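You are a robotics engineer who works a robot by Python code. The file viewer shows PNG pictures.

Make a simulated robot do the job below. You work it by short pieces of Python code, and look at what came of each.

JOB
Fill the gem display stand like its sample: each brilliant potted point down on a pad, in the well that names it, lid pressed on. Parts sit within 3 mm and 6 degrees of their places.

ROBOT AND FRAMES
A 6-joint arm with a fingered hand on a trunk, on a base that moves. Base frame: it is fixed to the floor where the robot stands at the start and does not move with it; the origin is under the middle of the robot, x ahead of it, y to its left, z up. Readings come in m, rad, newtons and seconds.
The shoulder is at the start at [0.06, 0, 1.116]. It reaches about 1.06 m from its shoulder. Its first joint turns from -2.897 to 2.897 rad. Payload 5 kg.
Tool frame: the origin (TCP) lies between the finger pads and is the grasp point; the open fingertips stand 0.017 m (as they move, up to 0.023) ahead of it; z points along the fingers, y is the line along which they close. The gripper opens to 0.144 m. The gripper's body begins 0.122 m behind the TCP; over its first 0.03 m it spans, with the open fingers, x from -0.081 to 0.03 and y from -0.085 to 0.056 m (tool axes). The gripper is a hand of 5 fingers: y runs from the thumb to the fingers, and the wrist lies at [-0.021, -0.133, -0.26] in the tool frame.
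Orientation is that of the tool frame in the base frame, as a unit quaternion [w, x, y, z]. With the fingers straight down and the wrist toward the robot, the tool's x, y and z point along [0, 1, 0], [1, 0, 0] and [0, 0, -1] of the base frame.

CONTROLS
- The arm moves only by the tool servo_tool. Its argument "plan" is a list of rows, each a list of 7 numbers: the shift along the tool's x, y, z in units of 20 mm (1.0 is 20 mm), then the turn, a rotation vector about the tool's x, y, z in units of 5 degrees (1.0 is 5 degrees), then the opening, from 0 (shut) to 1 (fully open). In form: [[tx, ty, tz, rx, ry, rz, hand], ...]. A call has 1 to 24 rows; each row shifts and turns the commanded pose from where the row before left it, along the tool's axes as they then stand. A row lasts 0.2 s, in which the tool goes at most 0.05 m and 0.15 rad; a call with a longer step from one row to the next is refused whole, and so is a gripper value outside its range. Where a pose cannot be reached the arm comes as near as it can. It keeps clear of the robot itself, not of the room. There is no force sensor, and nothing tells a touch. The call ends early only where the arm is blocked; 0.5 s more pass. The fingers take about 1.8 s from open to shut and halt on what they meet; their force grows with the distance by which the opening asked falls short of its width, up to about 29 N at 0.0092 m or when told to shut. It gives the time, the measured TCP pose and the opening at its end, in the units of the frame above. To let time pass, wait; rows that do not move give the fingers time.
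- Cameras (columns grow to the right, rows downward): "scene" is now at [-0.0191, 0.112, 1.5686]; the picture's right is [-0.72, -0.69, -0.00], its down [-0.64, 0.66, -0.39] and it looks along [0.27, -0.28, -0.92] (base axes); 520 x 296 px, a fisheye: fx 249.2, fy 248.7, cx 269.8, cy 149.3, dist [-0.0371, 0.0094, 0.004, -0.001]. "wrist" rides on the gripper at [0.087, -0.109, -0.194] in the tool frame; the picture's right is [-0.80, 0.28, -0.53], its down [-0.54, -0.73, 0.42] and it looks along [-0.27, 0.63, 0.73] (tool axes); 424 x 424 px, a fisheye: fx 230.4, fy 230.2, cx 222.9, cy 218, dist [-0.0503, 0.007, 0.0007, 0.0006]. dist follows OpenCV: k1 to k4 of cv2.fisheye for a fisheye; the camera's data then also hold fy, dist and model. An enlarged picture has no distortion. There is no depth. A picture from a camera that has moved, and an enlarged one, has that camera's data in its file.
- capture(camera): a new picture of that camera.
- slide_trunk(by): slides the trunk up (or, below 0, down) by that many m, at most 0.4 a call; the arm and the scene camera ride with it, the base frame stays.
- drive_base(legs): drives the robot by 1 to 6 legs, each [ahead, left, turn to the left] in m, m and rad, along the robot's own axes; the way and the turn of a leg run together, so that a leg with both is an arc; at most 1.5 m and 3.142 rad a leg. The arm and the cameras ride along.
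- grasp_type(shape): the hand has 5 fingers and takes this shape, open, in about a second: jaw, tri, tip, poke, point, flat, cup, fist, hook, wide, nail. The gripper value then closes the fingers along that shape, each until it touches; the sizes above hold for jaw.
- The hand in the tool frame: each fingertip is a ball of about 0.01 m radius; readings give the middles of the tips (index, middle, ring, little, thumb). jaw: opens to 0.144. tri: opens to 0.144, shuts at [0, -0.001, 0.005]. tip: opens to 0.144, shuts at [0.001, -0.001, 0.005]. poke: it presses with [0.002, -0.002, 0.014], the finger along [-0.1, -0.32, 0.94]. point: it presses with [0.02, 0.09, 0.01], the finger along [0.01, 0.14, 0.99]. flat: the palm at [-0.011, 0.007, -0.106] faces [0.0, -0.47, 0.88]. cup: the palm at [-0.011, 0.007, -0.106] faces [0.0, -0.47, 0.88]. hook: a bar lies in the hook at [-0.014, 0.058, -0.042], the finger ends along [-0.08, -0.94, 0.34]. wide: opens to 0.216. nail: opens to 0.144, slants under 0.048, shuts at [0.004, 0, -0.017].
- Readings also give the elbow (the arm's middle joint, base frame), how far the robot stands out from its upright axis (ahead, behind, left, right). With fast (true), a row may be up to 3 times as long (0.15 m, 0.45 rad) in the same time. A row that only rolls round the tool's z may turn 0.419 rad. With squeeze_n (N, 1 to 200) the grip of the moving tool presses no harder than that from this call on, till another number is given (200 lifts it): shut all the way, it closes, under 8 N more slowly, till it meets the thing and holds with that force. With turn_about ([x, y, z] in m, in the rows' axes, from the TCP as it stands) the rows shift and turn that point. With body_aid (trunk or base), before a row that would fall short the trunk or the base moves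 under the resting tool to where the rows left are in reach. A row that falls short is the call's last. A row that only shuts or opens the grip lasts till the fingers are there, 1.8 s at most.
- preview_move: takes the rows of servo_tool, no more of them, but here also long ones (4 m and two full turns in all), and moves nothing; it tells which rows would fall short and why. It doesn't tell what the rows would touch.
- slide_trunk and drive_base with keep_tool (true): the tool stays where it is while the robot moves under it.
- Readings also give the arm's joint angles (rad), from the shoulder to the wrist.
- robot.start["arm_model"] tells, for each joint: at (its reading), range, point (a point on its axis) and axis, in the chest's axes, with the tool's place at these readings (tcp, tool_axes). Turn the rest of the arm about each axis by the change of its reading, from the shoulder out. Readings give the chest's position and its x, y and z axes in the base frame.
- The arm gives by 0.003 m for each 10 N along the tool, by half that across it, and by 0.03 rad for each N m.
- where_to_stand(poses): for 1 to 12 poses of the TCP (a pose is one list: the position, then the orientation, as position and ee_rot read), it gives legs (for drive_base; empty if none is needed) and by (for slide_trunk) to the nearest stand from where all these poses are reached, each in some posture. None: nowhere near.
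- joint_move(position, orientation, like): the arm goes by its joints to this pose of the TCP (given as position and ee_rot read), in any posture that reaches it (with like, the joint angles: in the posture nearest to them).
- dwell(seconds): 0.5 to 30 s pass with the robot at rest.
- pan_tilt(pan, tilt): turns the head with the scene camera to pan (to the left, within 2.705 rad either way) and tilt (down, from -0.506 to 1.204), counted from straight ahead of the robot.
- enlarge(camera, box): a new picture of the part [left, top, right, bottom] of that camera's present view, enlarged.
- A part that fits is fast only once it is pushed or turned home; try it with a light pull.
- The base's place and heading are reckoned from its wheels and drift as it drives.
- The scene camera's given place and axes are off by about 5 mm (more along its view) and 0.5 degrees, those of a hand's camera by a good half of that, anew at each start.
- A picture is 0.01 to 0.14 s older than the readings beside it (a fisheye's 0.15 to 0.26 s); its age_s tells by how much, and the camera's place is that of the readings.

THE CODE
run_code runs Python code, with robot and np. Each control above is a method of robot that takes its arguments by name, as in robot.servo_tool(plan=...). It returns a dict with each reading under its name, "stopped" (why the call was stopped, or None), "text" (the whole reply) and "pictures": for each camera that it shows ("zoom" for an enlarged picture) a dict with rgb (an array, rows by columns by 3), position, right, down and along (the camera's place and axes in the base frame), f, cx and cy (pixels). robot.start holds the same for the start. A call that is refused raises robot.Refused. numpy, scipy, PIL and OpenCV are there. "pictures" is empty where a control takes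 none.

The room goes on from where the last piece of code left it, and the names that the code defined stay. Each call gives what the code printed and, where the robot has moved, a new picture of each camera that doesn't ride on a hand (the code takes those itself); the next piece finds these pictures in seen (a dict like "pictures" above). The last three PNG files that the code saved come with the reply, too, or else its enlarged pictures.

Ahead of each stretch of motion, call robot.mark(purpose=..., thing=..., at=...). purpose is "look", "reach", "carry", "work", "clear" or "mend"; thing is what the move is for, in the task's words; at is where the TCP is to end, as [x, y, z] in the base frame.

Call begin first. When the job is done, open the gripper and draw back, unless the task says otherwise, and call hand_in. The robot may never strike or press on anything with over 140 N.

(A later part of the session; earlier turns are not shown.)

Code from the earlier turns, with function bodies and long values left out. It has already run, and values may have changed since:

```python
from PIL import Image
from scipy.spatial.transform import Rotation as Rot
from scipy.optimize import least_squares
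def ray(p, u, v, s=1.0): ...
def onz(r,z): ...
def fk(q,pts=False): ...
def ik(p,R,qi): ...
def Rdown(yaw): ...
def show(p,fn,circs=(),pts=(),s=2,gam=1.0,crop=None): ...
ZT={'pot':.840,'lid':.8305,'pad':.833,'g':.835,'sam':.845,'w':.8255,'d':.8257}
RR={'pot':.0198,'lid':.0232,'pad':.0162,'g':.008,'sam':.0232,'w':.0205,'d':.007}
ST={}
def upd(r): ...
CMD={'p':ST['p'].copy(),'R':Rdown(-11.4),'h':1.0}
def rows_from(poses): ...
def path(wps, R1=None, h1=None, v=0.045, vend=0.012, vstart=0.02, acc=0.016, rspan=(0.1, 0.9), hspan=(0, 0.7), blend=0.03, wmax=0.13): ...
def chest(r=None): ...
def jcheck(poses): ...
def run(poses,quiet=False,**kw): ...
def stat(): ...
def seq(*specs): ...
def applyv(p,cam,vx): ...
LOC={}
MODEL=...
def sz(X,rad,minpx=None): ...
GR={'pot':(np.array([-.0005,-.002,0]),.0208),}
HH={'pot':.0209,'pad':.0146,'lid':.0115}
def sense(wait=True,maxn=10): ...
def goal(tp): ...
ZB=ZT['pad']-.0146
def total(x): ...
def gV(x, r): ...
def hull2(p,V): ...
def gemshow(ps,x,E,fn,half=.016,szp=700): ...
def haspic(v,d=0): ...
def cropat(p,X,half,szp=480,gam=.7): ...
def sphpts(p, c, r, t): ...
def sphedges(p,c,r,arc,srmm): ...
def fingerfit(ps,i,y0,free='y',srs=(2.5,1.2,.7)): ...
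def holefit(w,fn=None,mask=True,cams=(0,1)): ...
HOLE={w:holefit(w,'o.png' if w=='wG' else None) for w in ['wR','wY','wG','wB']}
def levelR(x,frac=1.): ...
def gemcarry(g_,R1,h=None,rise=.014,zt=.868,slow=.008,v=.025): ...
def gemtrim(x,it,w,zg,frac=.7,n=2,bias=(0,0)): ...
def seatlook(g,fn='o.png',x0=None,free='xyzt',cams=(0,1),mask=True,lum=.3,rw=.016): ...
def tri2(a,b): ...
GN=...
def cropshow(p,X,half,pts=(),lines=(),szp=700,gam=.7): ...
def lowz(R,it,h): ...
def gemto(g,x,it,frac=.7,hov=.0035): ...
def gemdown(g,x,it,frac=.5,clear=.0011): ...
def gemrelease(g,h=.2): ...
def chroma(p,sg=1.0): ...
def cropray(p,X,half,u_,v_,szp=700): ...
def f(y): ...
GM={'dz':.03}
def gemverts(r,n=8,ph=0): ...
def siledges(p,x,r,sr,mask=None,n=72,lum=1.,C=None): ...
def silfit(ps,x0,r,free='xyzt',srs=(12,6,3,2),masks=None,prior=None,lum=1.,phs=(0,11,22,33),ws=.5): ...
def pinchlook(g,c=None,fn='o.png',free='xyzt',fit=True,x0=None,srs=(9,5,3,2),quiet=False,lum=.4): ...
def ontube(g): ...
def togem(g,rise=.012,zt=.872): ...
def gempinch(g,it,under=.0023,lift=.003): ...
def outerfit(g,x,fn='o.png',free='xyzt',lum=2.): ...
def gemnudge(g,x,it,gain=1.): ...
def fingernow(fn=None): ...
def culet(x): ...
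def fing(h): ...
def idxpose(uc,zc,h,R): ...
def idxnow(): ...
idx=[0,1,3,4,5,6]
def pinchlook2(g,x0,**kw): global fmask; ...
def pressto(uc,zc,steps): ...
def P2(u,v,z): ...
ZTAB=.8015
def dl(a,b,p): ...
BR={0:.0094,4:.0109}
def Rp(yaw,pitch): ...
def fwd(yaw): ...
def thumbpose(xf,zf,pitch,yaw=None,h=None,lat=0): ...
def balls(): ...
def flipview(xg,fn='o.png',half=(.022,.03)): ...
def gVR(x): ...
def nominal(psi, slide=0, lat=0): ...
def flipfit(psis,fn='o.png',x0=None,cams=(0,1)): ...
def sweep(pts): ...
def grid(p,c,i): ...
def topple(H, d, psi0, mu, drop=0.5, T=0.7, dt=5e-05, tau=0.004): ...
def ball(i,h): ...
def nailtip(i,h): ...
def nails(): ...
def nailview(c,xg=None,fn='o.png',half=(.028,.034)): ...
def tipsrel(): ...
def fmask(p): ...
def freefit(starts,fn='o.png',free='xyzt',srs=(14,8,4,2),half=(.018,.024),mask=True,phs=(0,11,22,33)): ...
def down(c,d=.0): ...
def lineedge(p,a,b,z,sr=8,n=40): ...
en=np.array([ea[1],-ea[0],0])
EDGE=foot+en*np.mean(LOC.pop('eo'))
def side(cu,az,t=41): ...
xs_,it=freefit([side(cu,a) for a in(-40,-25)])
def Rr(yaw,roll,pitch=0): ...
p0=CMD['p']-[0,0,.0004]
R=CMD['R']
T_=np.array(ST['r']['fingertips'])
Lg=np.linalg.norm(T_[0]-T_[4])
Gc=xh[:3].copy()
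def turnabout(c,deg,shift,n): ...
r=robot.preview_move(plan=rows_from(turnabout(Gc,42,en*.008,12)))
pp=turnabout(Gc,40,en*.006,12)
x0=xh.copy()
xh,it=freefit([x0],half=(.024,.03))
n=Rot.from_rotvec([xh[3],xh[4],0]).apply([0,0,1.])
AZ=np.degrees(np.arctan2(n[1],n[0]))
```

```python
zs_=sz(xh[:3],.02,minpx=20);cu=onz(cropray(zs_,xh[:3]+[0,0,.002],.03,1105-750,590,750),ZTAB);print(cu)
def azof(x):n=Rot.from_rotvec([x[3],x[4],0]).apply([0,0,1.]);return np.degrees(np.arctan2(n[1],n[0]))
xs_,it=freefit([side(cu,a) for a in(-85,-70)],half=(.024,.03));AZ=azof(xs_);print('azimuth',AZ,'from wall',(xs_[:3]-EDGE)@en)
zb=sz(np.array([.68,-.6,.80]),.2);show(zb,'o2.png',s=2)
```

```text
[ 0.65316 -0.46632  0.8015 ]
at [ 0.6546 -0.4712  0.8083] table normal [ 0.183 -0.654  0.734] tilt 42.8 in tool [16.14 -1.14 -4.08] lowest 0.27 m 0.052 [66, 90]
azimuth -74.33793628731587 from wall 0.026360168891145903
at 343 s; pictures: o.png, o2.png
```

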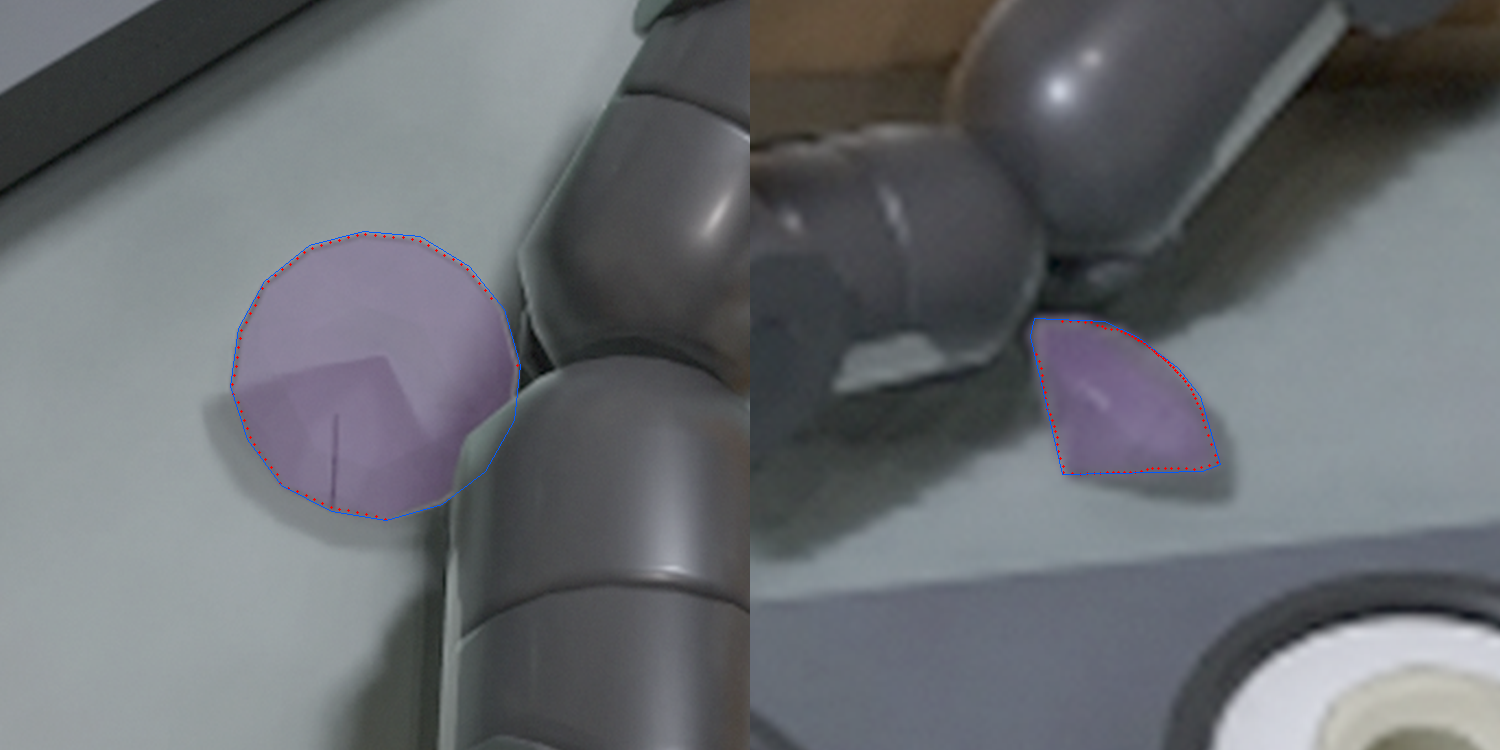

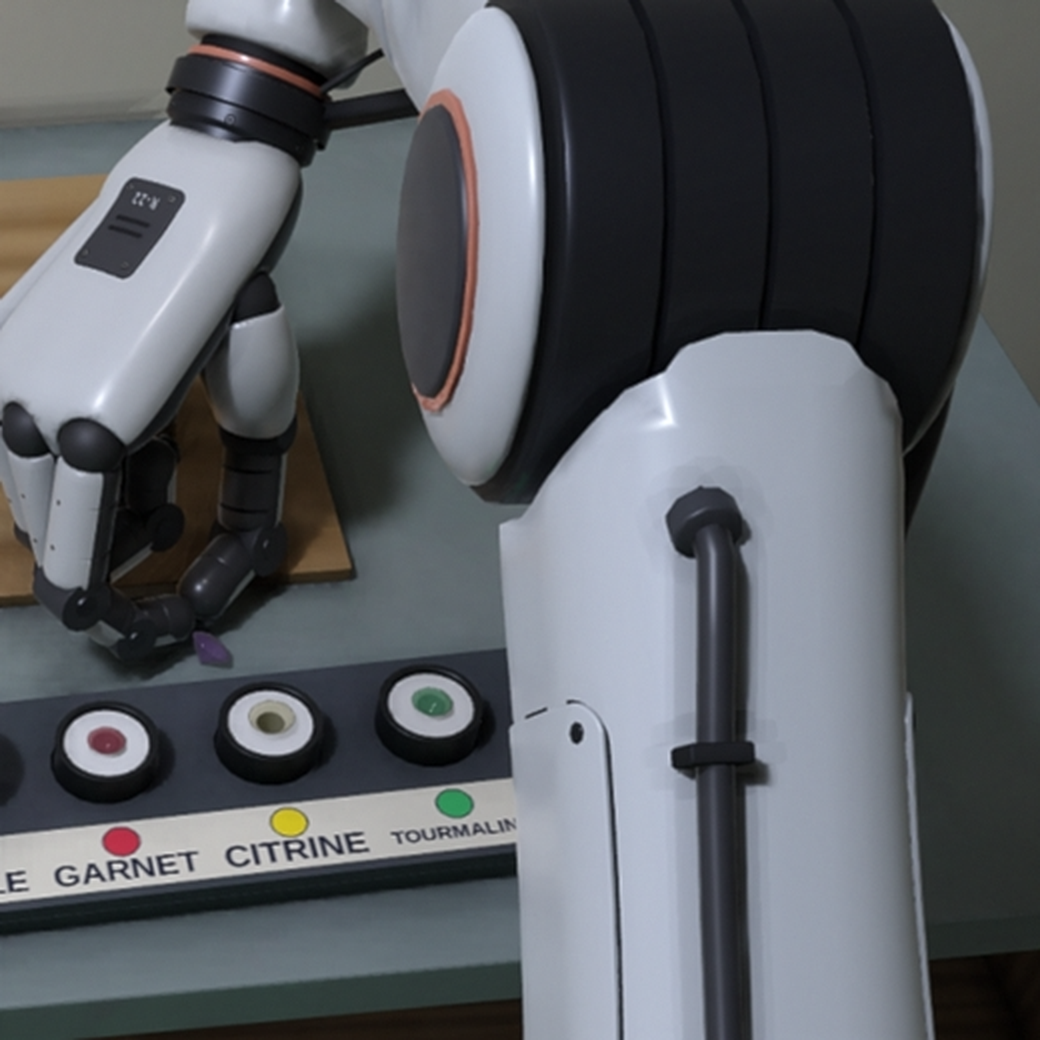

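```python
for yaw,pt,rl in((106,-7,0),(100,-7,0),(96,-7,0),(100,-3,0),(106,0,0),(100,-7,4),(106,-3,4)):
    print(yaw,pt,rl,end=' ');jcheck([(np.r_[xs_[:2],.82],Rr(yaw,rl,pt),0)])
for yaw in(45,60,70):
    print('wP',yaw,end=' ');jcheck([(np.r_[HOLE['wP'][:2],.85],Rr(yaw,0,-7),0)])
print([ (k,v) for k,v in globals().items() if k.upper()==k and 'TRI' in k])
```

```text
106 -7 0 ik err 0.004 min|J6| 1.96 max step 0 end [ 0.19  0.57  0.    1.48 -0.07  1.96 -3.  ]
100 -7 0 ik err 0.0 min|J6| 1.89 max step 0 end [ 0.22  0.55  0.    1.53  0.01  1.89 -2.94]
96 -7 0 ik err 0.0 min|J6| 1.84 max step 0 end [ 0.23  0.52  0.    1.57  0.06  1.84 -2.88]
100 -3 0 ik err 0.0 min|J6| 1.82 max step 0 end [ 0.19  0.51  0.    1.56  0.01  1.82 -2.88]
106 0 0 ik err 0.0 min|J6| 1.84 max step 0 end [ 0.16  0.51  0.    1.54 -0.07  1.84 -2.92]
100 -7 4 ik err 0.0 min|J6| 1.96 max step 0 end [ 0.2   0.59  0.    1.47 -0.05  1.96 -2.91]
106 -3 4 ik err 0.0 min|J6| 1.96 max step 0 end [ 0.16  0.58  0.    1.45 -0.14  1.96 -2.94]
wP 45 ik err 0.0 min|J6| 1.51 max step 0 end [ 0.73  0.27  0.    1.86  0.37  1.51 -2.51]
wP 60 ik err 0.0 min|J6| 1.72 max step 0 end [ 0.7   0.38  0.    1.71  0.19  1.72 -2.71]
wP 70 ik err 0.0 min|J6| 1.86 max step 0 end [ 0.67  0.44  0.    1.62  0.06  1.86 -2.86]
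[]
at 343 s; pictures: none, as the robot has not moved
```

```python
import inspect
r1=robot.capture(camera='scene');r2=robot.capture(camera='wrist')
Image.fromarray(r1['pictures']['scene']['rgb']).resize((1300,740),Image.LANCZOS).save('a.png')
z=sz(np.array([.62,-.53,.81]),.16);show(z,'b.png',s=2,gam=.7)
nailview(xs_[:3],xs_,fn='c.png')
print(MODEL, HH, GR, RR, ZT)
```

```text
{'pot': [(0, 0.0199, (92, 268), 0), (0, 0.01695, (0, 360), 1), (-0.02, 0.01988, (-80, 80), 0)], 'pad': [(0, 0.01642, (0, 360), -1), (0.0002, 0.00548, (0, 360), 1), (-0.014, 0.01642, (-75, 75), 0)], 'lid': [(0, 0.0234, (95, 265), 0), (-0.0109, 0.0234, (-80, 80), 0)], 'potin': [(0, 0.0199, (92, 268), 0), (0, 0.01695, (0, 360), 1)]} {'pot': 0.0209, 'pad': 0.0146, 'lid': 0.0115} {'pot': (array([-0.0003, -0.0012,  0.    ]), 0.0213), 'pad': (array([0.    , 0.0003, 0.    ]), 0.0186)} {'pot': 0.0199, 'lid': 0.0234, 'pad': 0.01633, 'g': 0.008, 'sam': 0.0234, 'w': 0.02058, 'd': 0.0072, 'potin': 0.0199, 't': 0.0046} {'pot': np.float64(0.8302810853859593), 'lid': np.float64(0.8210007365947994), 'pad': np.float64(0.8241417249591464), 'g': np.float64(0.8259234285054529), 'sam': np.float64(0.8376647230359906), 'w': np.float64(0.8182465872519181), 'd': np.float64(0.8186994401852549), 't': 0.8232824816208524}
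at 343 s; pictures: a.png, b.png, c.png
```

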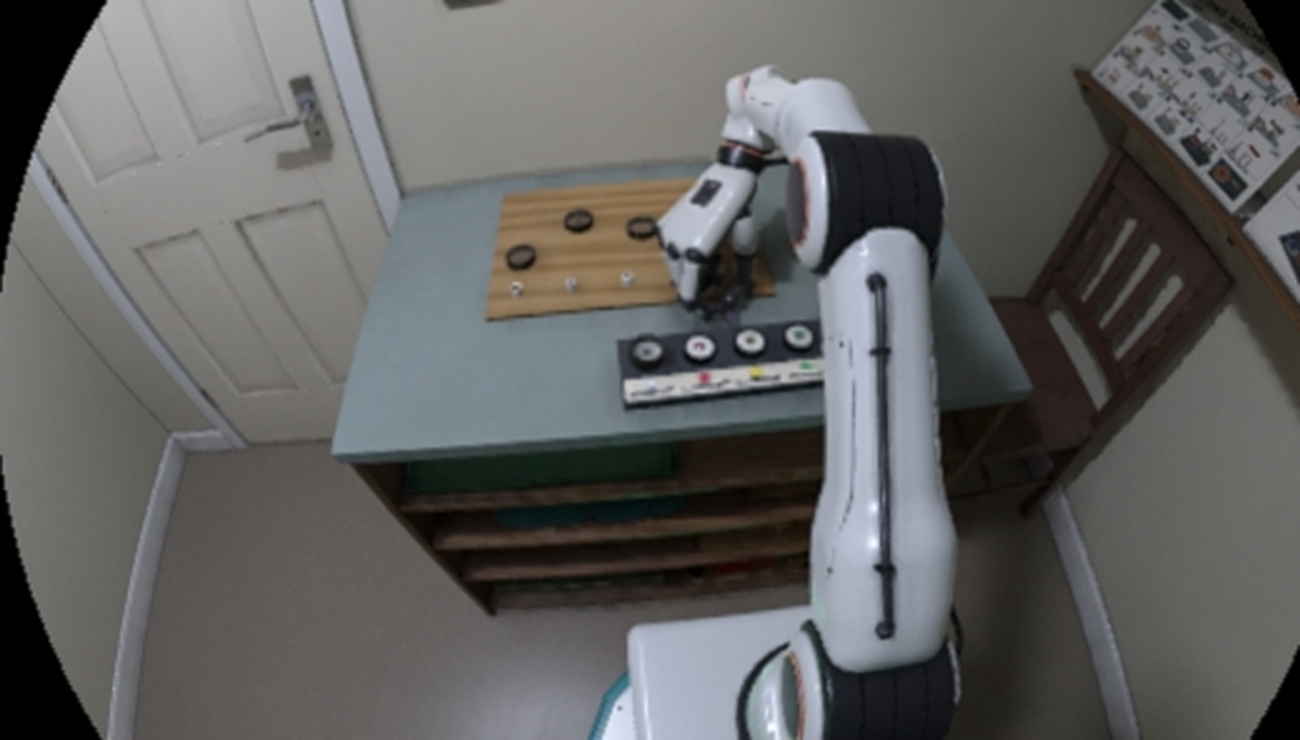

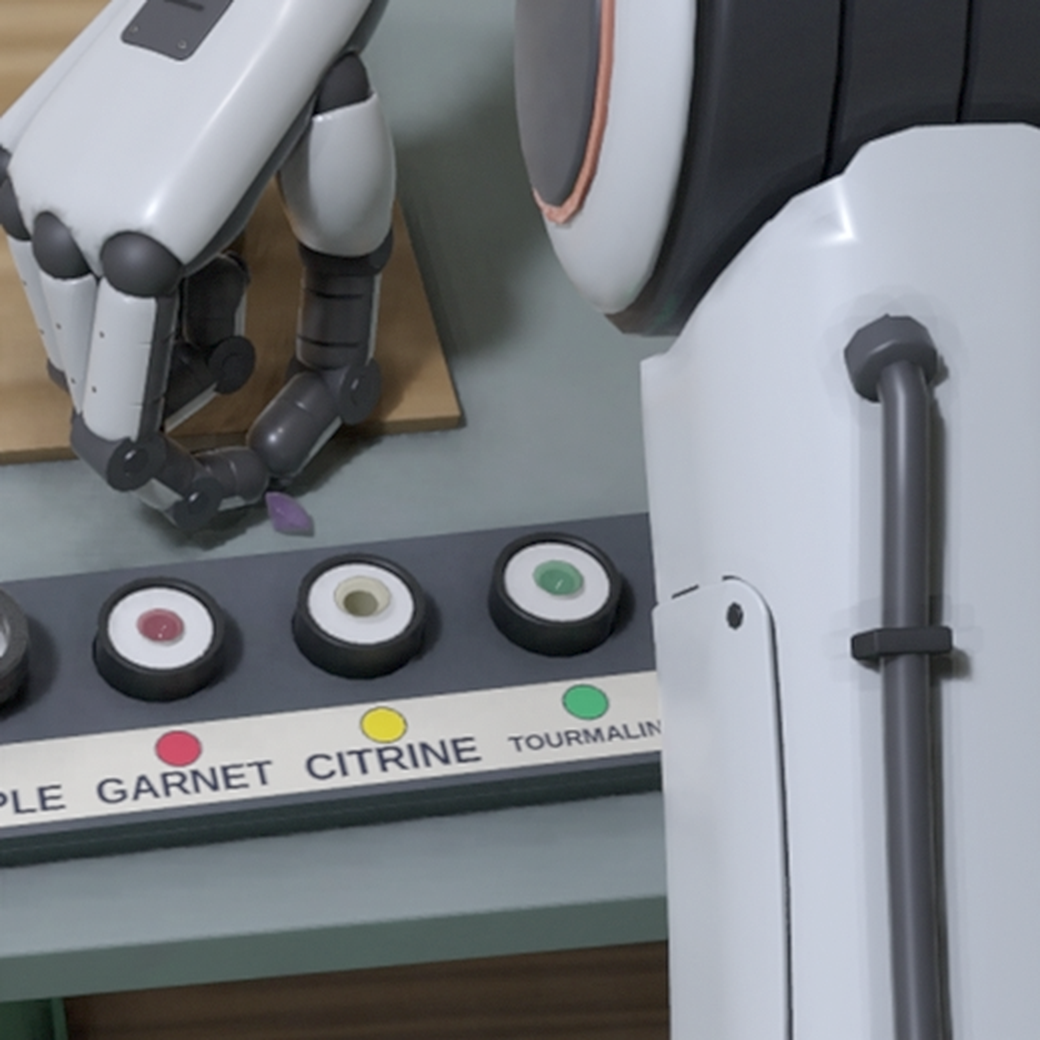

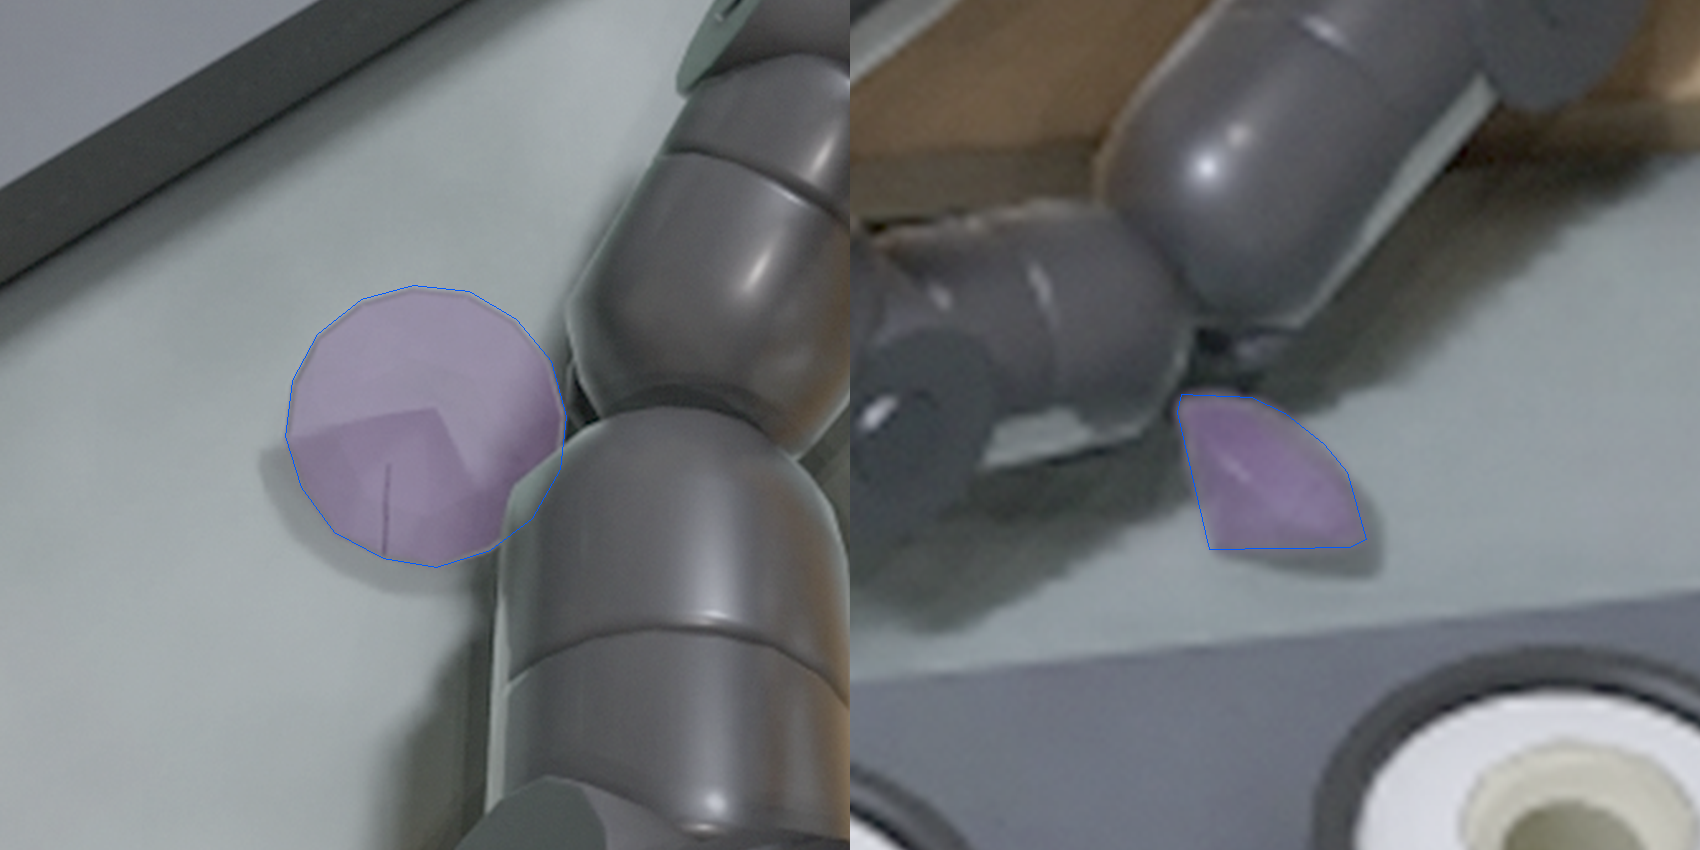

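```python
print([j['range'] for j in robot.start['arm_model']['joints']] if 'joints' in robot.start['arm_model'] else robot.start['arm_model'])
print('EDGE',EDGE,'en',en,'dist',(xs_[:2]-EDGE[:2])@en[:2])
o,C=chest();q0=np.array(ST['r']['joint angles'])
def iks(p,R,q=None,n=12):
    # follow from the present pose
    o,C=chest();q=np.array(ST['r']['joint angles']);p0,R0=CMD['p'],CMD['R'];rv=Rot.from_matrix(R0.T@R).as_rotvec()
    for s in np.linspace(0,1,n)[1:]:q,e=ik(C.T@(p0+(p-p0)*s-o),C.T@R0@Rot.from_rotvec(rv*s).as_matrix(),q)
    return q,e
for yaw in(110,100,90,80,70,60):
    q,e=iks(np.array([.66,-.475,.802]),Rr(yaw,-40,0));print(yaw,q.round(2),round(e,4))
for yaw in(100,80,50,20,0,-15):
    q,e=iks(np.array([.66,-.475,.82]),Rr(yaw,0,-5));print('cage',yaw,q.round(2),round(e,4))
for yaw in(90,80,60,45,22):
    q,e=iks(np.array([.5612,-.6597,.826]),Rr(yaw,0,0));print('wP',yaw,q.round(2),round(e,4))
print(GM,BR)
```

```text
{'at': [1.4652, 0.11868, 0.0, 1.89543, 0.32376, 1.36973, -2.15845], 'range': [[-2.86234, 2.86234], [-1.46608, 2.05949], [0.0, 0.0], [0.03491, 2.56563], [-2.86234, 2.86234], [-2.86234, 2.86234], [-3.00197, 3.00197]], 'point': [[0.0601, 0.0008, -0.1714], [0.0601, 0.0009, 0.0002], [0.0615, -0.0115, 0.1056], [0.0687, -0.0791, 0.3469], [0.083, -0.2138, 0.326], [0.1096, -0.4645, 0.2066], [0.1517, -0.4645, 0.1507]], 'axis': [[-0.0001, -0.0008, -1.0], [0.9944, 0.1055, -0.0002], [0.0, 0.0, 0.0], [0.9944, 0.1055, -0.0002], [0.0952, -0.8986, -0.4283], [0.8765, -0.4802, 0.0345], [0.6017, -0.0007, -0.7987]], 'slides': [False, False, False, False, False, False, False], 'tcp': [0.2428, -0.4434, -0.0537], 'tool_axes': [[0.0001, 1.0, -0.0008], [1.0, -0.0001, -0.0001], [-0.0001, -0.0008, -1.0]]}
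EDGE [ 0.62878 -0.46589  0.81825] en [ 0.98719 -0.15955  0.     ] dist 0.026360168891145903
110 [-1.53  0.73  0.    1.44 -0.62  1.54 -3.  ] 0.1562
100 [-1.49  0.72  0.    1.45 -0.52  1.52 -3.  ] 0.1342
90 [-1.46  0.7   0.    1.47 -0.41  1.48 -3.  ] 0.1127
80 [-1.43  0.68  0.    1.51 -0.29  1.42 -3.  ] 0.0919
70 [-1.42  0.66  0.    1.55 -0.15  1.34 -3.  ] 0.0724
60 [-1.42  0.64  0.    1.6   0.01  1.24 -3.  ] 0.0547
cage 100 [-1.37  1.09  0.    0.92 -0.78  2.36 -3.  ] 0.0994
cage 80 [-1.26  1.06  0.    0.98 -0.58  2.31 -3.  ] 0.0557
cage 50 [-1.13  0.92  0.    1.24 -0.17  2.05 -3.  ] 0.0011
cage 20 [-1.19  0.74  0.    1.48  0.12  1.56 -2.55] 0.0
cage 0 [-1.31  0.65  0.    1.58  0.07  1.2  -1.98] 0.0
cage -15 [-1.42  0.62  0.    1.61 -1.13  1.07 -0.46] 0.0
wP 90 [-1.07  0.99  0.    1.03 -0.94  2.29 -3.  ] 0.1186
wP 80 [-1.    1.    0.    1.02 -0.85  2.31 -3.  ] 0.097
wP 60 [-0.88  0.99  0.    1.04 -0.66  2.29 -3.  ] 0.0535
wP 45 [-0.79  0.95  0.    1.13 -0.49  2.22 -3.  ] 0.0227
wP 22 [-0.74  0.83  0.    1.31 -0.23  1.97 -2.84] 0.0
{'dz': 0.026} {0: 0.0094, 4: 0.0109}
at 343 s; pictures: none, as the robot has not moved
```

```python
q0=np.array(robot.start['arm_model']['at'])
o,C=chest();p_,R_=fk(np.array(ST['r']['joint angles']));print('fk check',o+C@p_-ST['p'])
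for yaw in(110,100,90,80,70,60):
    q,e=iks(np.array([.66,-.475,.802]),Rr(yaw,-40,0));print(yaw,q.round(2),round(e,4))
for yaw in(106,100,80,50,20,0,-15):
    q,e=iks(np.array([.66,-.475,.82]),Rr(yaw,0,-5));print('cage',yaw,q.round(2),round(e,4))
for yaw in(90,80,60,45,22):
    q,e=iks(np.array([.5612,-.6597,.826]),Rr(yaw,0,0));print('wP',yaw,q.round(2),round(e,4))
```

```text
fk check [0.00157 0.00219 0.00163]
110 [ 0.17  0.22  0.    1.97  0.38  1.22 -3.  ] 0.0828
100 [ 0.2   0.18  0.    2.04  0.51  1.13 -3.  ] 0.0651
90 [ 0.22  0.12  0.    2.13  0.67  1.03 -3.  ] 0.0493
80 [ 0.23  0.07  0.    2.23  0.84  0.9  -3.  ] 0.0358
70 [ 0.21  0.02  0.    2.32  1.04  0.76 -3.  ] 0.0249
60 [ 0.16 -0.03  0.    2.4   1.28  0.59 -3.  ] 0.0173
cage 106 [ 0.19  0.58  0.    1.47 -0.08  1.95 -3.  ] 0.0002
cage 100 [ 0.21  0.55  0.    1.52  0.    1.87 -2.91] 0.0
cage 80 [ 0.26  0.43  0.    1.7   0.25  1.59 -2.62] 0.0
cage 50 [ 0.28  0.23  0.    1.98  0.6   1.15 -2.22] 0.0
cage 20 [ 0.22  0.04  0.    2.22  0.88  0.65 -1.76] 0.0
cage 0 [ 0.1  -0.05  0.    2.32  0.83  0.3  -1.19] 0.0
cage -15 [-0.01 -0.08  0.    2.35 -0.37  0.17  0.34] 0.0
wP 90 [ 0.55  0.48  0.    1.57 -0.16  1.88 -3.  ] 0.0086
wP 80 [ 0.59  0.45  0.    1.61 -0.05  1.81 -2.91] 0.0
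wP 60 [ 0.64  0.36  0.    1.76  0.17  1.57 -2.61] 0.0
wP 45 [ 0.67  0.27  0.    1.87  0.32  1.38 -2.39] 0.0
wP 22 [ 0.67  0.14  0.    2.05  0.53  1.07 -2.04] 0.0
at 343 s; pictures: none, as the robot has not moved
```

```python
def ikfree(p,R,o_,C_,qi):
    def f(x):
        q=np.zeros(7);q[idx]=x;a,b=fk(q)
        return np.r_[a-C_.T@(p-o_),0.2*Rot.from_matrix(b@(C_.T@R).T).as_rotvec()]
    s=least_squares(f,qi[idx]);q=np.zeros(7);q[idx]=s.x;return q,np.linalg.norm(s.fun)
o_,C_=chest()
for dz in(-.1,0,.1,.2):
  for dx,dy in((0,0),(-.15,0),(-.05,-.2),(-.05,-.35),(-.2,-.3)):
    out=[]
    for yaw in(80,65,50):
        q=np.array([.26,.43,0,1.7,.25,1.59,-2.62])
        for rl in(0,-15,-30,-40):q,e=ikfree(np.array([.66,-.475,.802]),Rr(yaw,rl,0),o_+[dx,dy,dz],C_,q)
        out.append(str(q[[1,3,4,5,6]].round(2))+('!' if e>1e-3 else ''))
    print(dz,dx,dy,*out)
```

```text
-0.1 0 0 [-0.07  2.21  0.8   1.15 -3.13] [-0.19  2.32  0.98  0.82 -2.87] [-0.27  2.39  1.06  0.45 -2.51]
-0.1 -0.15 0 [ 0.28  1.78  0.81  1.05 -2.95] [ 0.19  1.91  0.97  0.72 -2.71] [ 0.13  1.97  1.    0.38 -2.35]
-0.1 -0.05 -0.2 [-0.08  2.21  1.05  0.64 -2.72] [-0.13  2.26  1.04  0.28 -2.28] [-0.11  2.25 -0.89  0.17 -0.07]
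-0.1 -0.05 -0.35 [ 0.01  2.12  1.03  0.3  -2.29] [ 0.01  2.11 -0.69  0.15 -0.28] [ 0.07  2.05 -1.29  0.46  0.38]
-0.1 -0.2 -0.3 [ 0.34  1.7   0.89  0.52 -2.37] [ 0.32  1.73  0.45  0.24 -1.59] [ 0.35  1.69 -0.82  0.31 -0.16]
0 0 0 [ 0.11  2.3   1.03  1.03 -3.41] [ 0.01  2.42  1.36  0.75 -3.31] [-0.06  2.5   1.84  0.45 -3.34]
0 -0.15 0 [ 0.42  1.86  1.02  0.95 -3.19] [ 0.34  1.99  1.33  0.65 -3.09] [ 0.29  2.06  1.76  0.35 -3.13]
0 -0.05 -0.2 [ 0.1   2.31  1.53  0.6  -3.25] [ 0.06  2.36  2.16  0.32 -3.46] [ 0.07  2.34  0.59 -0.25 -1.32]
0 -0.05 -0.35 [ 0.18  2.21  2.02  0.31 -3.33] [ 0.18  2.2   0.51 -0.2  -1.29] [ 0.23  2.13 -1.89  0.44  1.04]
0 -0.2 -0.3 [ 0.47  1.78  1.37  0.44 -2.84] [ 0.45  1.81  1.83  0.12 -2.92] [ 0.48  1.77 -1.67  0.21  0.76]
0.1 0 0 [ 0.36  2.32  1.27  0.98 -3.75] [ 0.29  2.44  1.72  0.81 -3.8 ] [ 0.24  2.51  2.28  0.68 -3.96]
0.1 -0.15 0 [ 0.6   1.88  1.23  0.9  -3.45] [ 0.54  2.    1.65  0.67 -3.5 ] [ 0.5   2.07  2.24  0.48 -3.71]
0.1 -0.05 -0.2 [ 0.36  2.32  1.91  0.7  -3.76] [ 0.33  2.37  2.53  0.58 -3.99] [ 0.33  2.36  3.24  0.55 -4.36]
0.1 -0.05 -0.35 [ 0.41  2.22  2.45  0.52 -3.89] [ 0.42  2.22  3.22  0.47 -4.33] [ 0.45  2.15  1.03 -0.56 -1.34]
0.1 -0.2 -0.3 [ 0.65  1.79  1.82  0.47 -3.35] [ 0.63  1.82  2.64  0.28 -3.82] [ 0.65  1.78  0.83 -0.31 -1.46]
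0.2 0 0 [ 0.65  2.25  1.47  1.   -4.06] [ 0.61  2.37  1.92  0.95 -4.17] [ 0.59  2.44  2.38  0.95 -4.27]
0.2 -0.15 0 [ 0.82  1.82  1.4   0.9  -3.68] [ 0.77  1.94  1.87  0.75 -3.81] [ 0.74  2.01  2.42  0.66 -4.  ]
0.2 -0.05 -0.2 [ 0.65  2.26  2.1   0.86 -4.1 ] [ 0.63  2.3   2.6   0.83 -4.23] [ 0.63  2.29  3.09  0.82 -4.35]
0.2 -0.05 -0.35 [ 0.68  2.16  2.55  0.74 -4.14] [ 0.68  2.15  3.09  0.71 -4.32] [ 0.71  2.09  7.13 -0.72 -7.31]
0.2 -0.2 -0.3 [ 0.86  1.73  2.08  0.56 -3.69] [ 0.85  1.77  2.76  0.46 -4.04] [ 0.87  1.73  0.6  -0.46 -1.14]
at 343 s; pictures: none, as the robot has not moved
```

```python
cu=xs_[:3]-Rot.from_rotvec([xs_[3],xs_[4],0]).apply([0,0,1.])*.008455;print(cu)
na=np.array([np.cos(np.radians(AZ)),np.sin(np.radians(AZ)),0]);print(AZ)
tgt=np.r_[(cu+na*.005)[:2],.8175]
robot.mark(purpose='mend',thing='amethyst',at=tgt.tolist())
p0=CMD['p'].copy();top=goal(np.r_[tgt[:2],.858])
pp=seq(([p0+[.001,0,.012]],dict(v=.007,vstart=.004,vend=.007,acc=.002)),([top],dict(R1=Rr(101,0,-3),v=.012,vstart=.009,vend=.006,acc=.003,rspan=(.1,1))))
jcheck(pp);run(pp)
upd(robot.grasp_type(shape='tri'));CMD['h']=1.;stat()
pp=path([goal(np.r_[tgt[:2],.846])],h1=.2,v=.002,vstart=.002,vend=.002,hspan=(0,1));print(len(pp));run(pp,squeeze_n=200)
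sense();print(ST['r']['fingertips'])
nailview(xs_[:3],xs_,half=(.034,.045))
```

```text
[ 0.65307 -0.46568  0.80213]
-74.33793628731587
ik err 0.0 min|J6| 1.92 max step 0.1 end [ 0.19  0.48  0.    1.51 -0.06  1.92 -2.9 ]
t 345.6 pos [ 0.6539 -0.4714  0.8586] err mm [-0.2  1.9  1.4] rot err deg [ 0.23 -0.04  0.13] w 0.0001 J [0.187, 0.478, 0.0, 1.506, -0.054, 1.93, -2.897] chest z 0.9465
  tips [[0.0049, 0.009, -0.0167], [-0.0119, -0.0053, -0.0759], [-0.0346, -0.0089, -0.0859], [-0.052, -0.0097, -0.0945], [0.0032, -0.0115, -0.018]]
t 346.5 pos [ 0.6536 -0.4712  0.8587] err mm [-0.5  2.1  1.5] rot err deg [0.22 0.07 0.25] w 0.1354 J [0.185, 0.48, 0.0, 1.506, -0.056, 1.932, -2.897] chest z 0.9465
  tips [[0.0106, 0.0792, 0.0049], [-0.0143, 0.0748, 0.0067], [-0.0352, -0.0104, -0.0797], [-0.0521, -0.0116, -0.0892], [0.0009, -0.0803, 0.0039]]
7
t 348.4 pos [ 0.6535 -0.471   0.8481] err mm [-0.6  2.3  2.9] rot err deg [0.22 0.07 0.25] w 0.0349 J [0.187, 0.489, 0.0, 1.52, -0.044, 1.906, -2.897] chest z 0.9466
  tips [[0.0114, 0.0254, 0.0056], [-0.0126, 0.0262, 0.0063], [-0.0352, -0.0104, -0.0797], [-0.0526, -0.0124, -0.0883], [0.0, -0.0307, 0.0052]]
scene lm {'dR': 0.11, 'dY': 0.04, 'dG': 0.04, 'dB': 0.14, 'lid1': 0.04, 'lid2': 0.02, 'lid3': 0.03}
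true-read mm [-0.35 -0.3  -0.36] true-cmd mm [-0.86  1.91  2.59] rot true-cmd [ 0.24 -0.08  0.02] true [ 0.65325 -0.4714   0.84784]
[[0.0123, 0.0214, 0.0047], [-0.0137, 0.0213, 0.0048], [-0.0348, -0.0098, -0.0796], [-0.0523, -0.0121, -0.0887], [0.0008, -0.0207, 0.0032]]
at 349 s; pictures: scene, o.png
```

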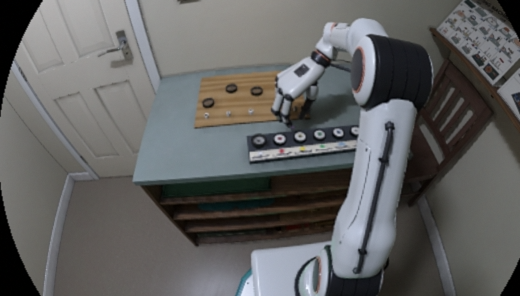

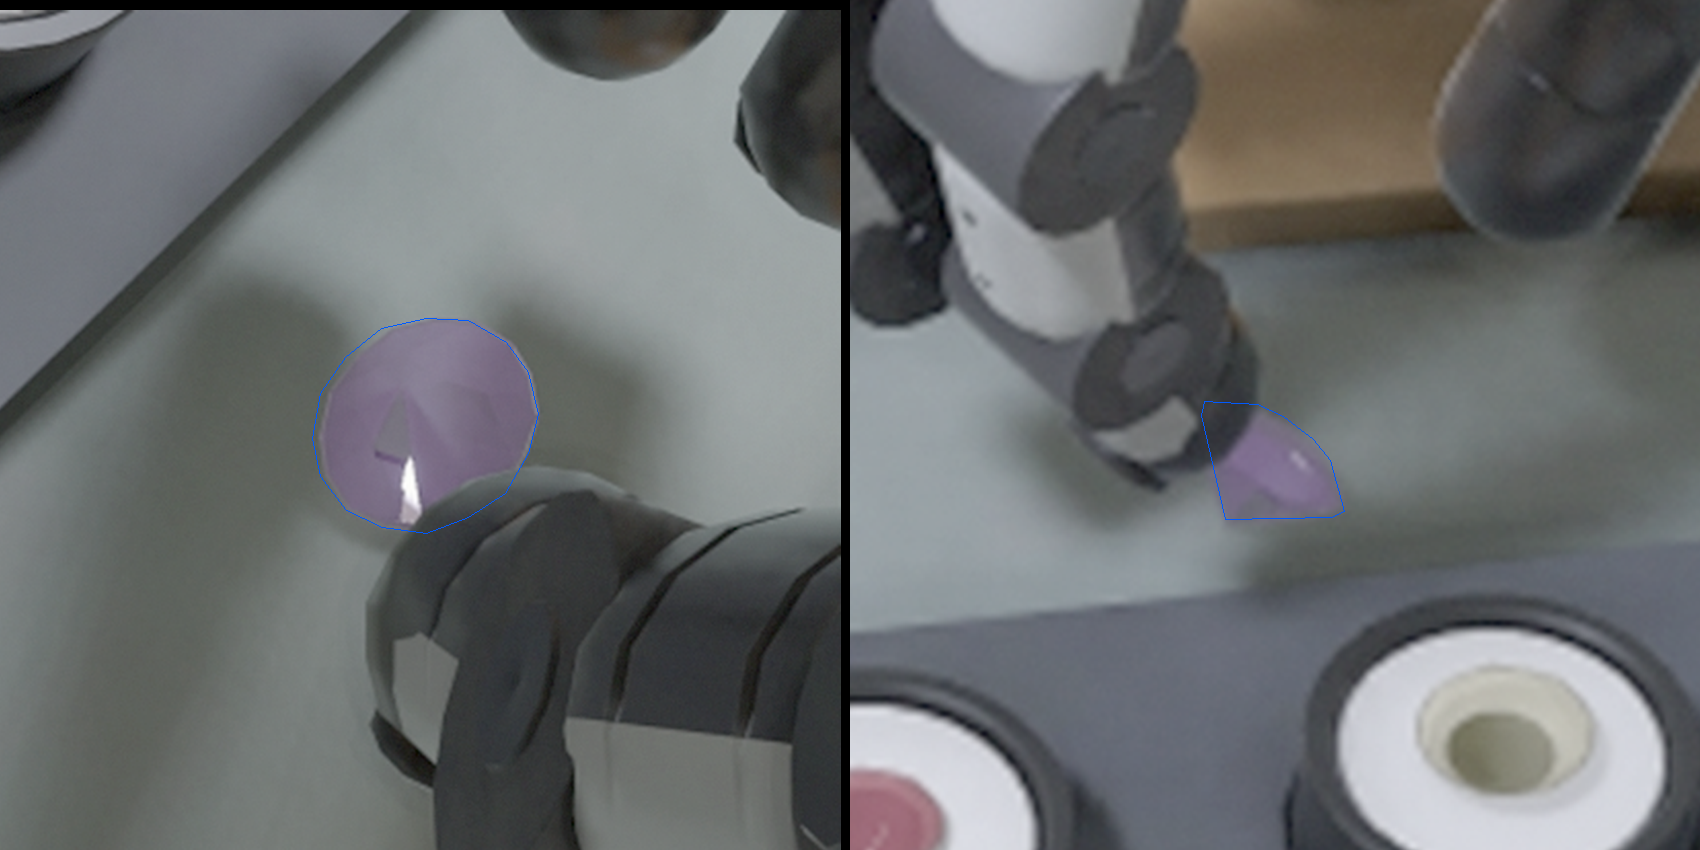

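```python
from scipy.spatial import ConvexHull
from scipy.optimize import brentq,minimize,nnls
def pdist(V,P):
    # distance and nearest point from P to the hull of V
    w,_=nnls(np.vstack([(V-P).T*1e3,np.ones(len(V))*1e3]),np.r_[0,0,0,1e3]);q=w@V/w.sum();return np.linalg.norm(q-P),q
x,it=freefit([xs_],fn=None)
V=gV(xs_,.0095);V[:,2]-=V[:,2].min()-ZTAB;la=np.cross([0,0,1],na);c0=np.r_[cu[:2],ZTAB]
for H in(12.5,13.5,14.5):
    for s in(13,-13):
        f=lambda a:pdist(V,c0+na*a+la*s*1e-3+[0,0,H*1e-3])[0]-.0094
        a=brentq(f,-.03,.001);P=c0+na*a+la*s*1e-3+[0,0,H*1e-3];d,q=pdist(V,P);n=(P-q)/d
        print('finger H',H,s,'a',round(a*1e3,2),'normal',np.r_[n@na,n@la,n[2]].round(2),'at',(np.r_[(q-c0)@na,(q-c0)@la,(q-c0)[2]]*1e3).round(1))
    f=lambda a:pdist(V,c0+na*a+[0,0,H*1e-3])[0]-.0109
    a=brentq(f,.008,.04);print('thumb',H,round(a*1e3,2))
z=sz(np.array([.68,-.62,.80]),.17);show(z,'b.png',s=2,gam=.7);ZS=z
pw=applyv(LOC['p'],'wrist',LOC['vx']);show(pw,'a.png',s=2,gam=.6)
```

```text
at [ 0.6549 -0.4707  0.808 ] table normal [ 0.255 -0.6    0.759] tilt 40.6 in tool [-1.69 -1.85 39.83] lowest 0.05 m 0.064 [55, 62]
finger H 12.5 13 a -5.86 normal [-0.68  0.72  0.14] at [ 0.6  6.3 11.2]
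finger H 12.5 -13 a -5.93 normal [-0.77 -0.6   0.22] at [ 1.3 -7.4 10.4]
thumb 12.5 19.88
finger H 13.5 13 a -5.57 normal [-0.64  0.73  0.24] at [ 0.4  6.1 11.3]
finger H 13.5 -13 a -5.57 normal [-0.72 -0.63  0.31] at [ 1.2 -7.1 10.6]
thumb 13.5 18.91
finger H 14.5 13 a -5.11 normal [-0.58  0.74  0.34] at [ 0.4  6.  11.3]
finger H 14.5 -13 a -5.06 normal [-0.65 -0.66  0.39] at [ 1.  -6.8 10.8]
thumb 14.5 17.83
at 349 s; pictures: b.png, a.png
```

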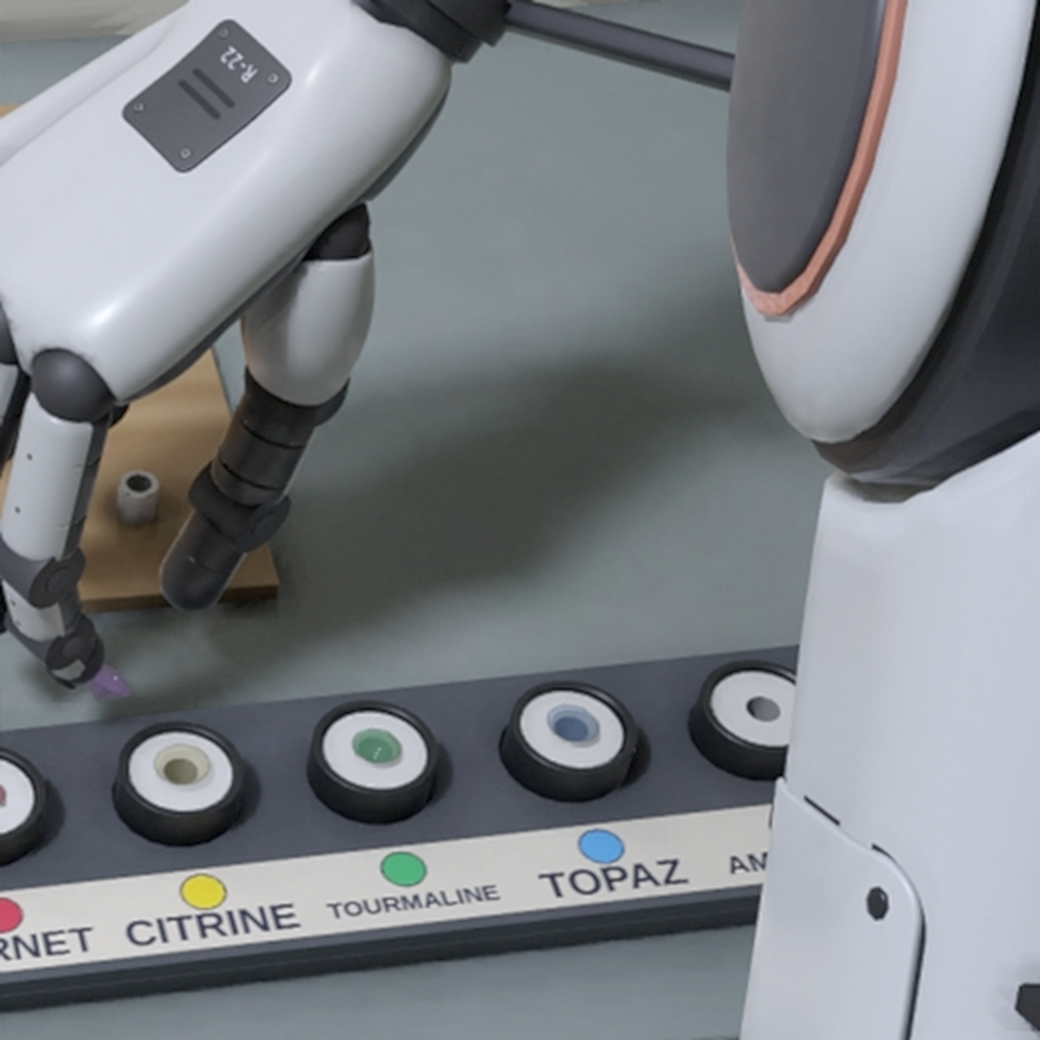

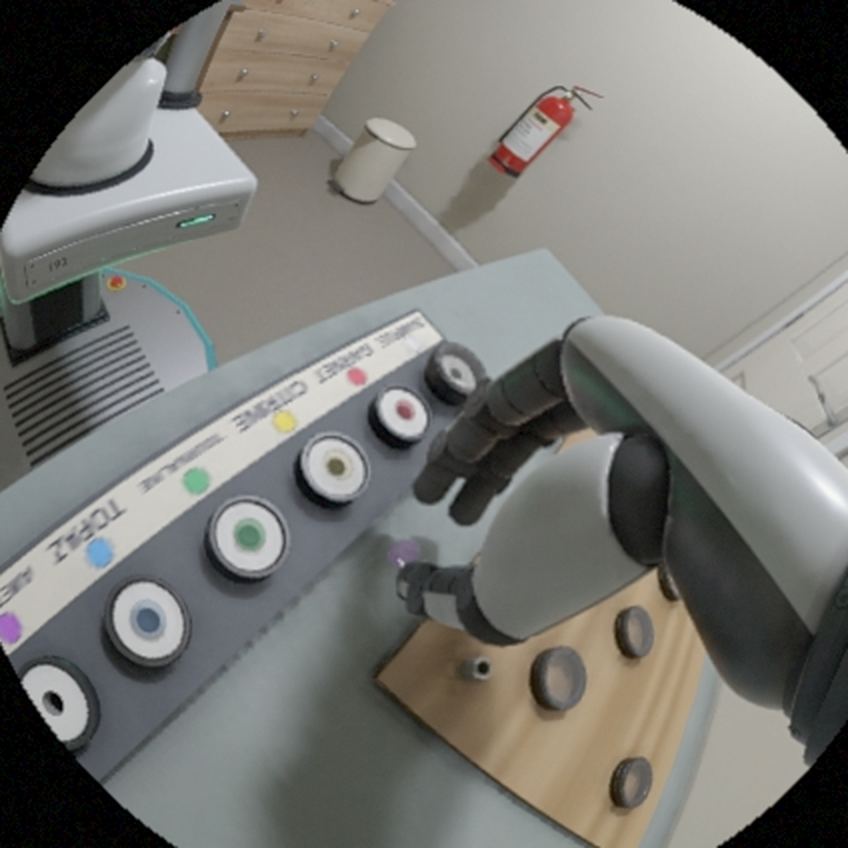

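```python
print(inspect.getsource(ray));print(ST['r']['gripper_width'])
def onz(p,u,v,z,s=2):
    r_=ray(p,u,v,s);d=r_[1] if isinstance(r_,tuple) else r_;return p['position']+d*(z-p['position'][2])/d[2]
print('corner top',onz(ZS,278,586,ZB),'foot',onz(ZS,277,598,ZTAB),'right edge',onz(ZS,214,352,ZB),'front',onz(ZS,90,598,ZB),'wrist',onz(pw,374,678,ZB))
xg=(x+xs_)/2;xg[5]=x[5];V=gV(x,.0095);V[:,2]-=V[:,2].min()-ZTAB;g0=np.r_[(x[:2]+xs_[:2])/2,ZTAB];V[:,:2]+=g0[:2]-x[:2]
for yaw in(80,86,92):
    ty=np.array([np.cos(np.radians(yaw)),np.sin(np.radians(yaw)),0]);tx=np.cross(ty,[0,0,-1.])
    for off in(-3,-1.5,0,1.5):
        o=[]
        for s,H,R_,sg in((12.3,14,.0094,1),(-13.7,14,.0094,1),(.8,14.3,.0109,-1)):
            f=lambda a:pdist(V,g0+ty*a*sg+tx*(s+off)*1e-3+[0,0,H*1e-3])[0]-R_
            a=brentq(f,.002,.04);o.append(round(a*sg*1e3,1))
        P=g0+ty*.018+tx*(12.3+off)*1e-3;print(yaw,off,o,'index to wall',round(((P-EDGE)@en-.0094)*1e3,1))
```

```text
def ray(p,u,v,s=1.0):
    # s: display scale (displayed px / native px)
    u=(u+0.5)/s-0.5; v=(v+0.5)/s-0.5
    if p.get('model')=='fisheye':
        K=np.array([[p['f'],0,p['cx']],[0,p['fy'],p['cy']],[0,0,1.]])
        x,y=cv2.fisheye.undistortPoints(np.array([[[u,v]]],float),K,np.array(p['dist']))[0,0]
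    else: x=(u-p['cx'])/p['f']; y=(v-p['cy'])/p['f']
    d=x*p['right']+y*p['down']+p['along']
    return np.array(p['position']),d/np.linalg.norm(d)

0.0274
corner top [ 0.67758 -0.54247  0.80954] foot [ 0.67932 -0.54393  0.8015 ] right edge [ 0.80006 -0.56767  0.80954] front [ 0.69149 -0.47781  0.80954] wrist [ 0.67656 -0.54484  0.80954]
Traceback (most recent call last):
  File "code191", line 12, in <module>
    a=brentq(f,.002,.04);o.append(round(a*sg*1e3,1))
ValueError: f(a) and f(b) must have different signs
at 349 s; pictures: none, as the robot has not moved
```

```python
def touch(V,g0,ty,tx,s,H,R_,sg):
    for a in np.arange(.035,-.005,-.0001):
        if pdist(V,g0+ty*a*sg+tx*s*1e-3+[0,0,H*1e-3])[0]<R_:return round(a*sg*1e3,1)
for yaw in(80,86,92):
    ty=np.array([np.cos(np.radians(yaw)),np.sin(np.radians(yaw)),0]);tx=np.cross(ty,[0,0,-1.])
    for off in(-1.5,0,1.5,3):
        o=[touch(V,g0,ty,tx,s+off,H,R_,sg) for s,H,R_,sg in((12.3,14,.0094,1),(-13.7,14,.0094,1),(.8,14.3,.0109,-1))]
        P=g0+ty*.018+tx*(12.3+off)*1e-3;print(yaw,off,o,'index to wall',round(((P-EDGE)@en-.0094)*1e3,1))
print(tx,Rdown(92)[:,0])
```

```text
80 -1.5 [np.float64(12.5), None, np.float64(-13.5)] index to wall 6.5
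80 0 [np.float64(10.9), np.float64(8.5), np.float64(-13.8)] index to wall 5.0
80 1.5 [np.float64(9.2), np.float64(11.8), np.float64(-14.0)] index to wall 3.5
80 3 [np.float64(6.8), np.float64(13.3), np.float64(-14.0)] index to wall 2.0
86 -1.5 [np.float64(12.3), None, np.float64(-13.2)] index to wall 4.7
86 0 [np.float64(11.0), np.float64(9.9), np.float64(-13.6)] index to wall 3.2
86 1.5 [np.float64(9.4), np.float64(12.0), np.float64(-13.7)] index to wall 1.7
86 3 [np.float64(7.1), np.float64(13.3), np.float64(-13.6)] index to wall 0.2
92 -1.5 [np.float64(12.4), None, np.float64(-12.9)] index to wall 3.0
92 0 [np.float64(11.2), np.float64(10.2), np.float64(-13.3)] index to wall 1.5
92 1.5 [np.float64(9.5), np.float64(11.9), np.float64(-13.4)] index to wall 0.0
92 3 [np.float64(7.5), np.float64(13.3), np.float64(-13.4)] index to wall -1.4
[-0.99939 -0.0349  -0.     ] [-0.99939 -0.0349   0.     ]
at 349 s; pictures: none, as the robot has not moved
```

```python
for yaw in(0,15,30,45):
    q,e=iks(np.array([.676,-.612,.803]),Rr(yaw,35,-3));print(yaw,q.round(2),round(e,4))
CORN=np.array([.678,-.5437,ZB]);b1=np.array([.6915-.678,-.4778+.5437,0]);b1/=np.linalg.norm(b1);b2=np.cross(b1,[0,0,1.])
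def clear(p,R,tips,rs):
    o=[]
    for t,r_ in zip(tips,rs):
        c=p+R@t;dw=np.hypot(max((c-EDGE)@en,0),max(c[2]-EDGE[2],0))-r_
        d=c-CORN;db=np.linalg.norm([min(d@b1,0),min(d@b2,0),max(d[2],0)])-r_;o.append((dw,db))
    return np.min(o,0)*1e3
YC=84;ty=Rdown(YC)[:,1];ZC=ZTAB+.0173
S0=np.r_[(g0-ty*.0013)[:2],ZC];sv=dict(CMD);CMD.update(p=S0,R=Rdown(YC),h=.15)
pp=seq(([np.r_[.6475,-.545,ZC]],dict(h1=.115,hspan=(0,.1),v=.007,vstart=.0015,vend=.007,acc=.0012)),([np.r_[.647,-.567,ZC],np.r_[.676,-.614,ZC]],dict(R1=Rdown(103),v=.007,vstart=.007,vend=.003,acc=.0012,rspan=(0,.8),blend=.02)))
CMD.update(sv);print(len(pp))
for p,R,h in pp[::2]:
    y=.0214+(h-.2)*.072;print(p.round(3),clear(p,R,[np.array([.0123,y,.0047]),np.array([-.0137,y,.0047]),np.array([.0008,-y,.0032]),np.array([.0123,y+.016,-.009]),np.array([-.0137,y+.016,-.009])],[.0094,.0094,.0109,.0115,.0115]).round(1))
jcheck(pp)[:,6].min()
```

```text
0 [ 0.61  0.5   0.    1.78  0.76  1.24 -1.64] 0.0
15 [ 0.59  0.64  0.    1.57  0.52  1.5  -1.76] 0.0
30 [ 0.55  0.77  0.    1.33  0.3   1.77 -1.91] 0.0
45 [ 0.49  0.91  0.    1.09  0.05  2.06 -2.11] 0.0
26
[ 0.654 -0.474  0.819] [ 4.  16.1]
[ 0.654 -0.48   0.819] [ 4.5 15.3]
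[ 0.653 -0.491  0.819] [ 5.2 14.2]
[ 0.651 -0.505  0.819] [ 5.9 12.8]
[ 0.65  -0.518  0.819] [ 6.6 11.4]
[ 0.649 -0.532  0.819] [ 7.3 10. ]
[ 0.648 -0.545  0.819] [8.1 8.7]
[ 0.647 -0.558  0.819] [7.9 7.7]
[ 0.651 -0.571  0.819] [10.6  9.3]
[ 0.656 -0.582  0.819] [15.9 10.8]
[ 0.663 -0.593  0.819] [22.2 13.9]
[ 0.67  -0.604  0.819] [29.  20.8]
[ 0.675 -0.612  0.819] [34.7 26.3]
ik err 0.0157 min|J6| 1.57 max step 0.04 end [ 0.34  0.7   0.    1.23 -0.23  2.   -3.  ]
at 349 s; pictures: none, as the robot has not moved
```

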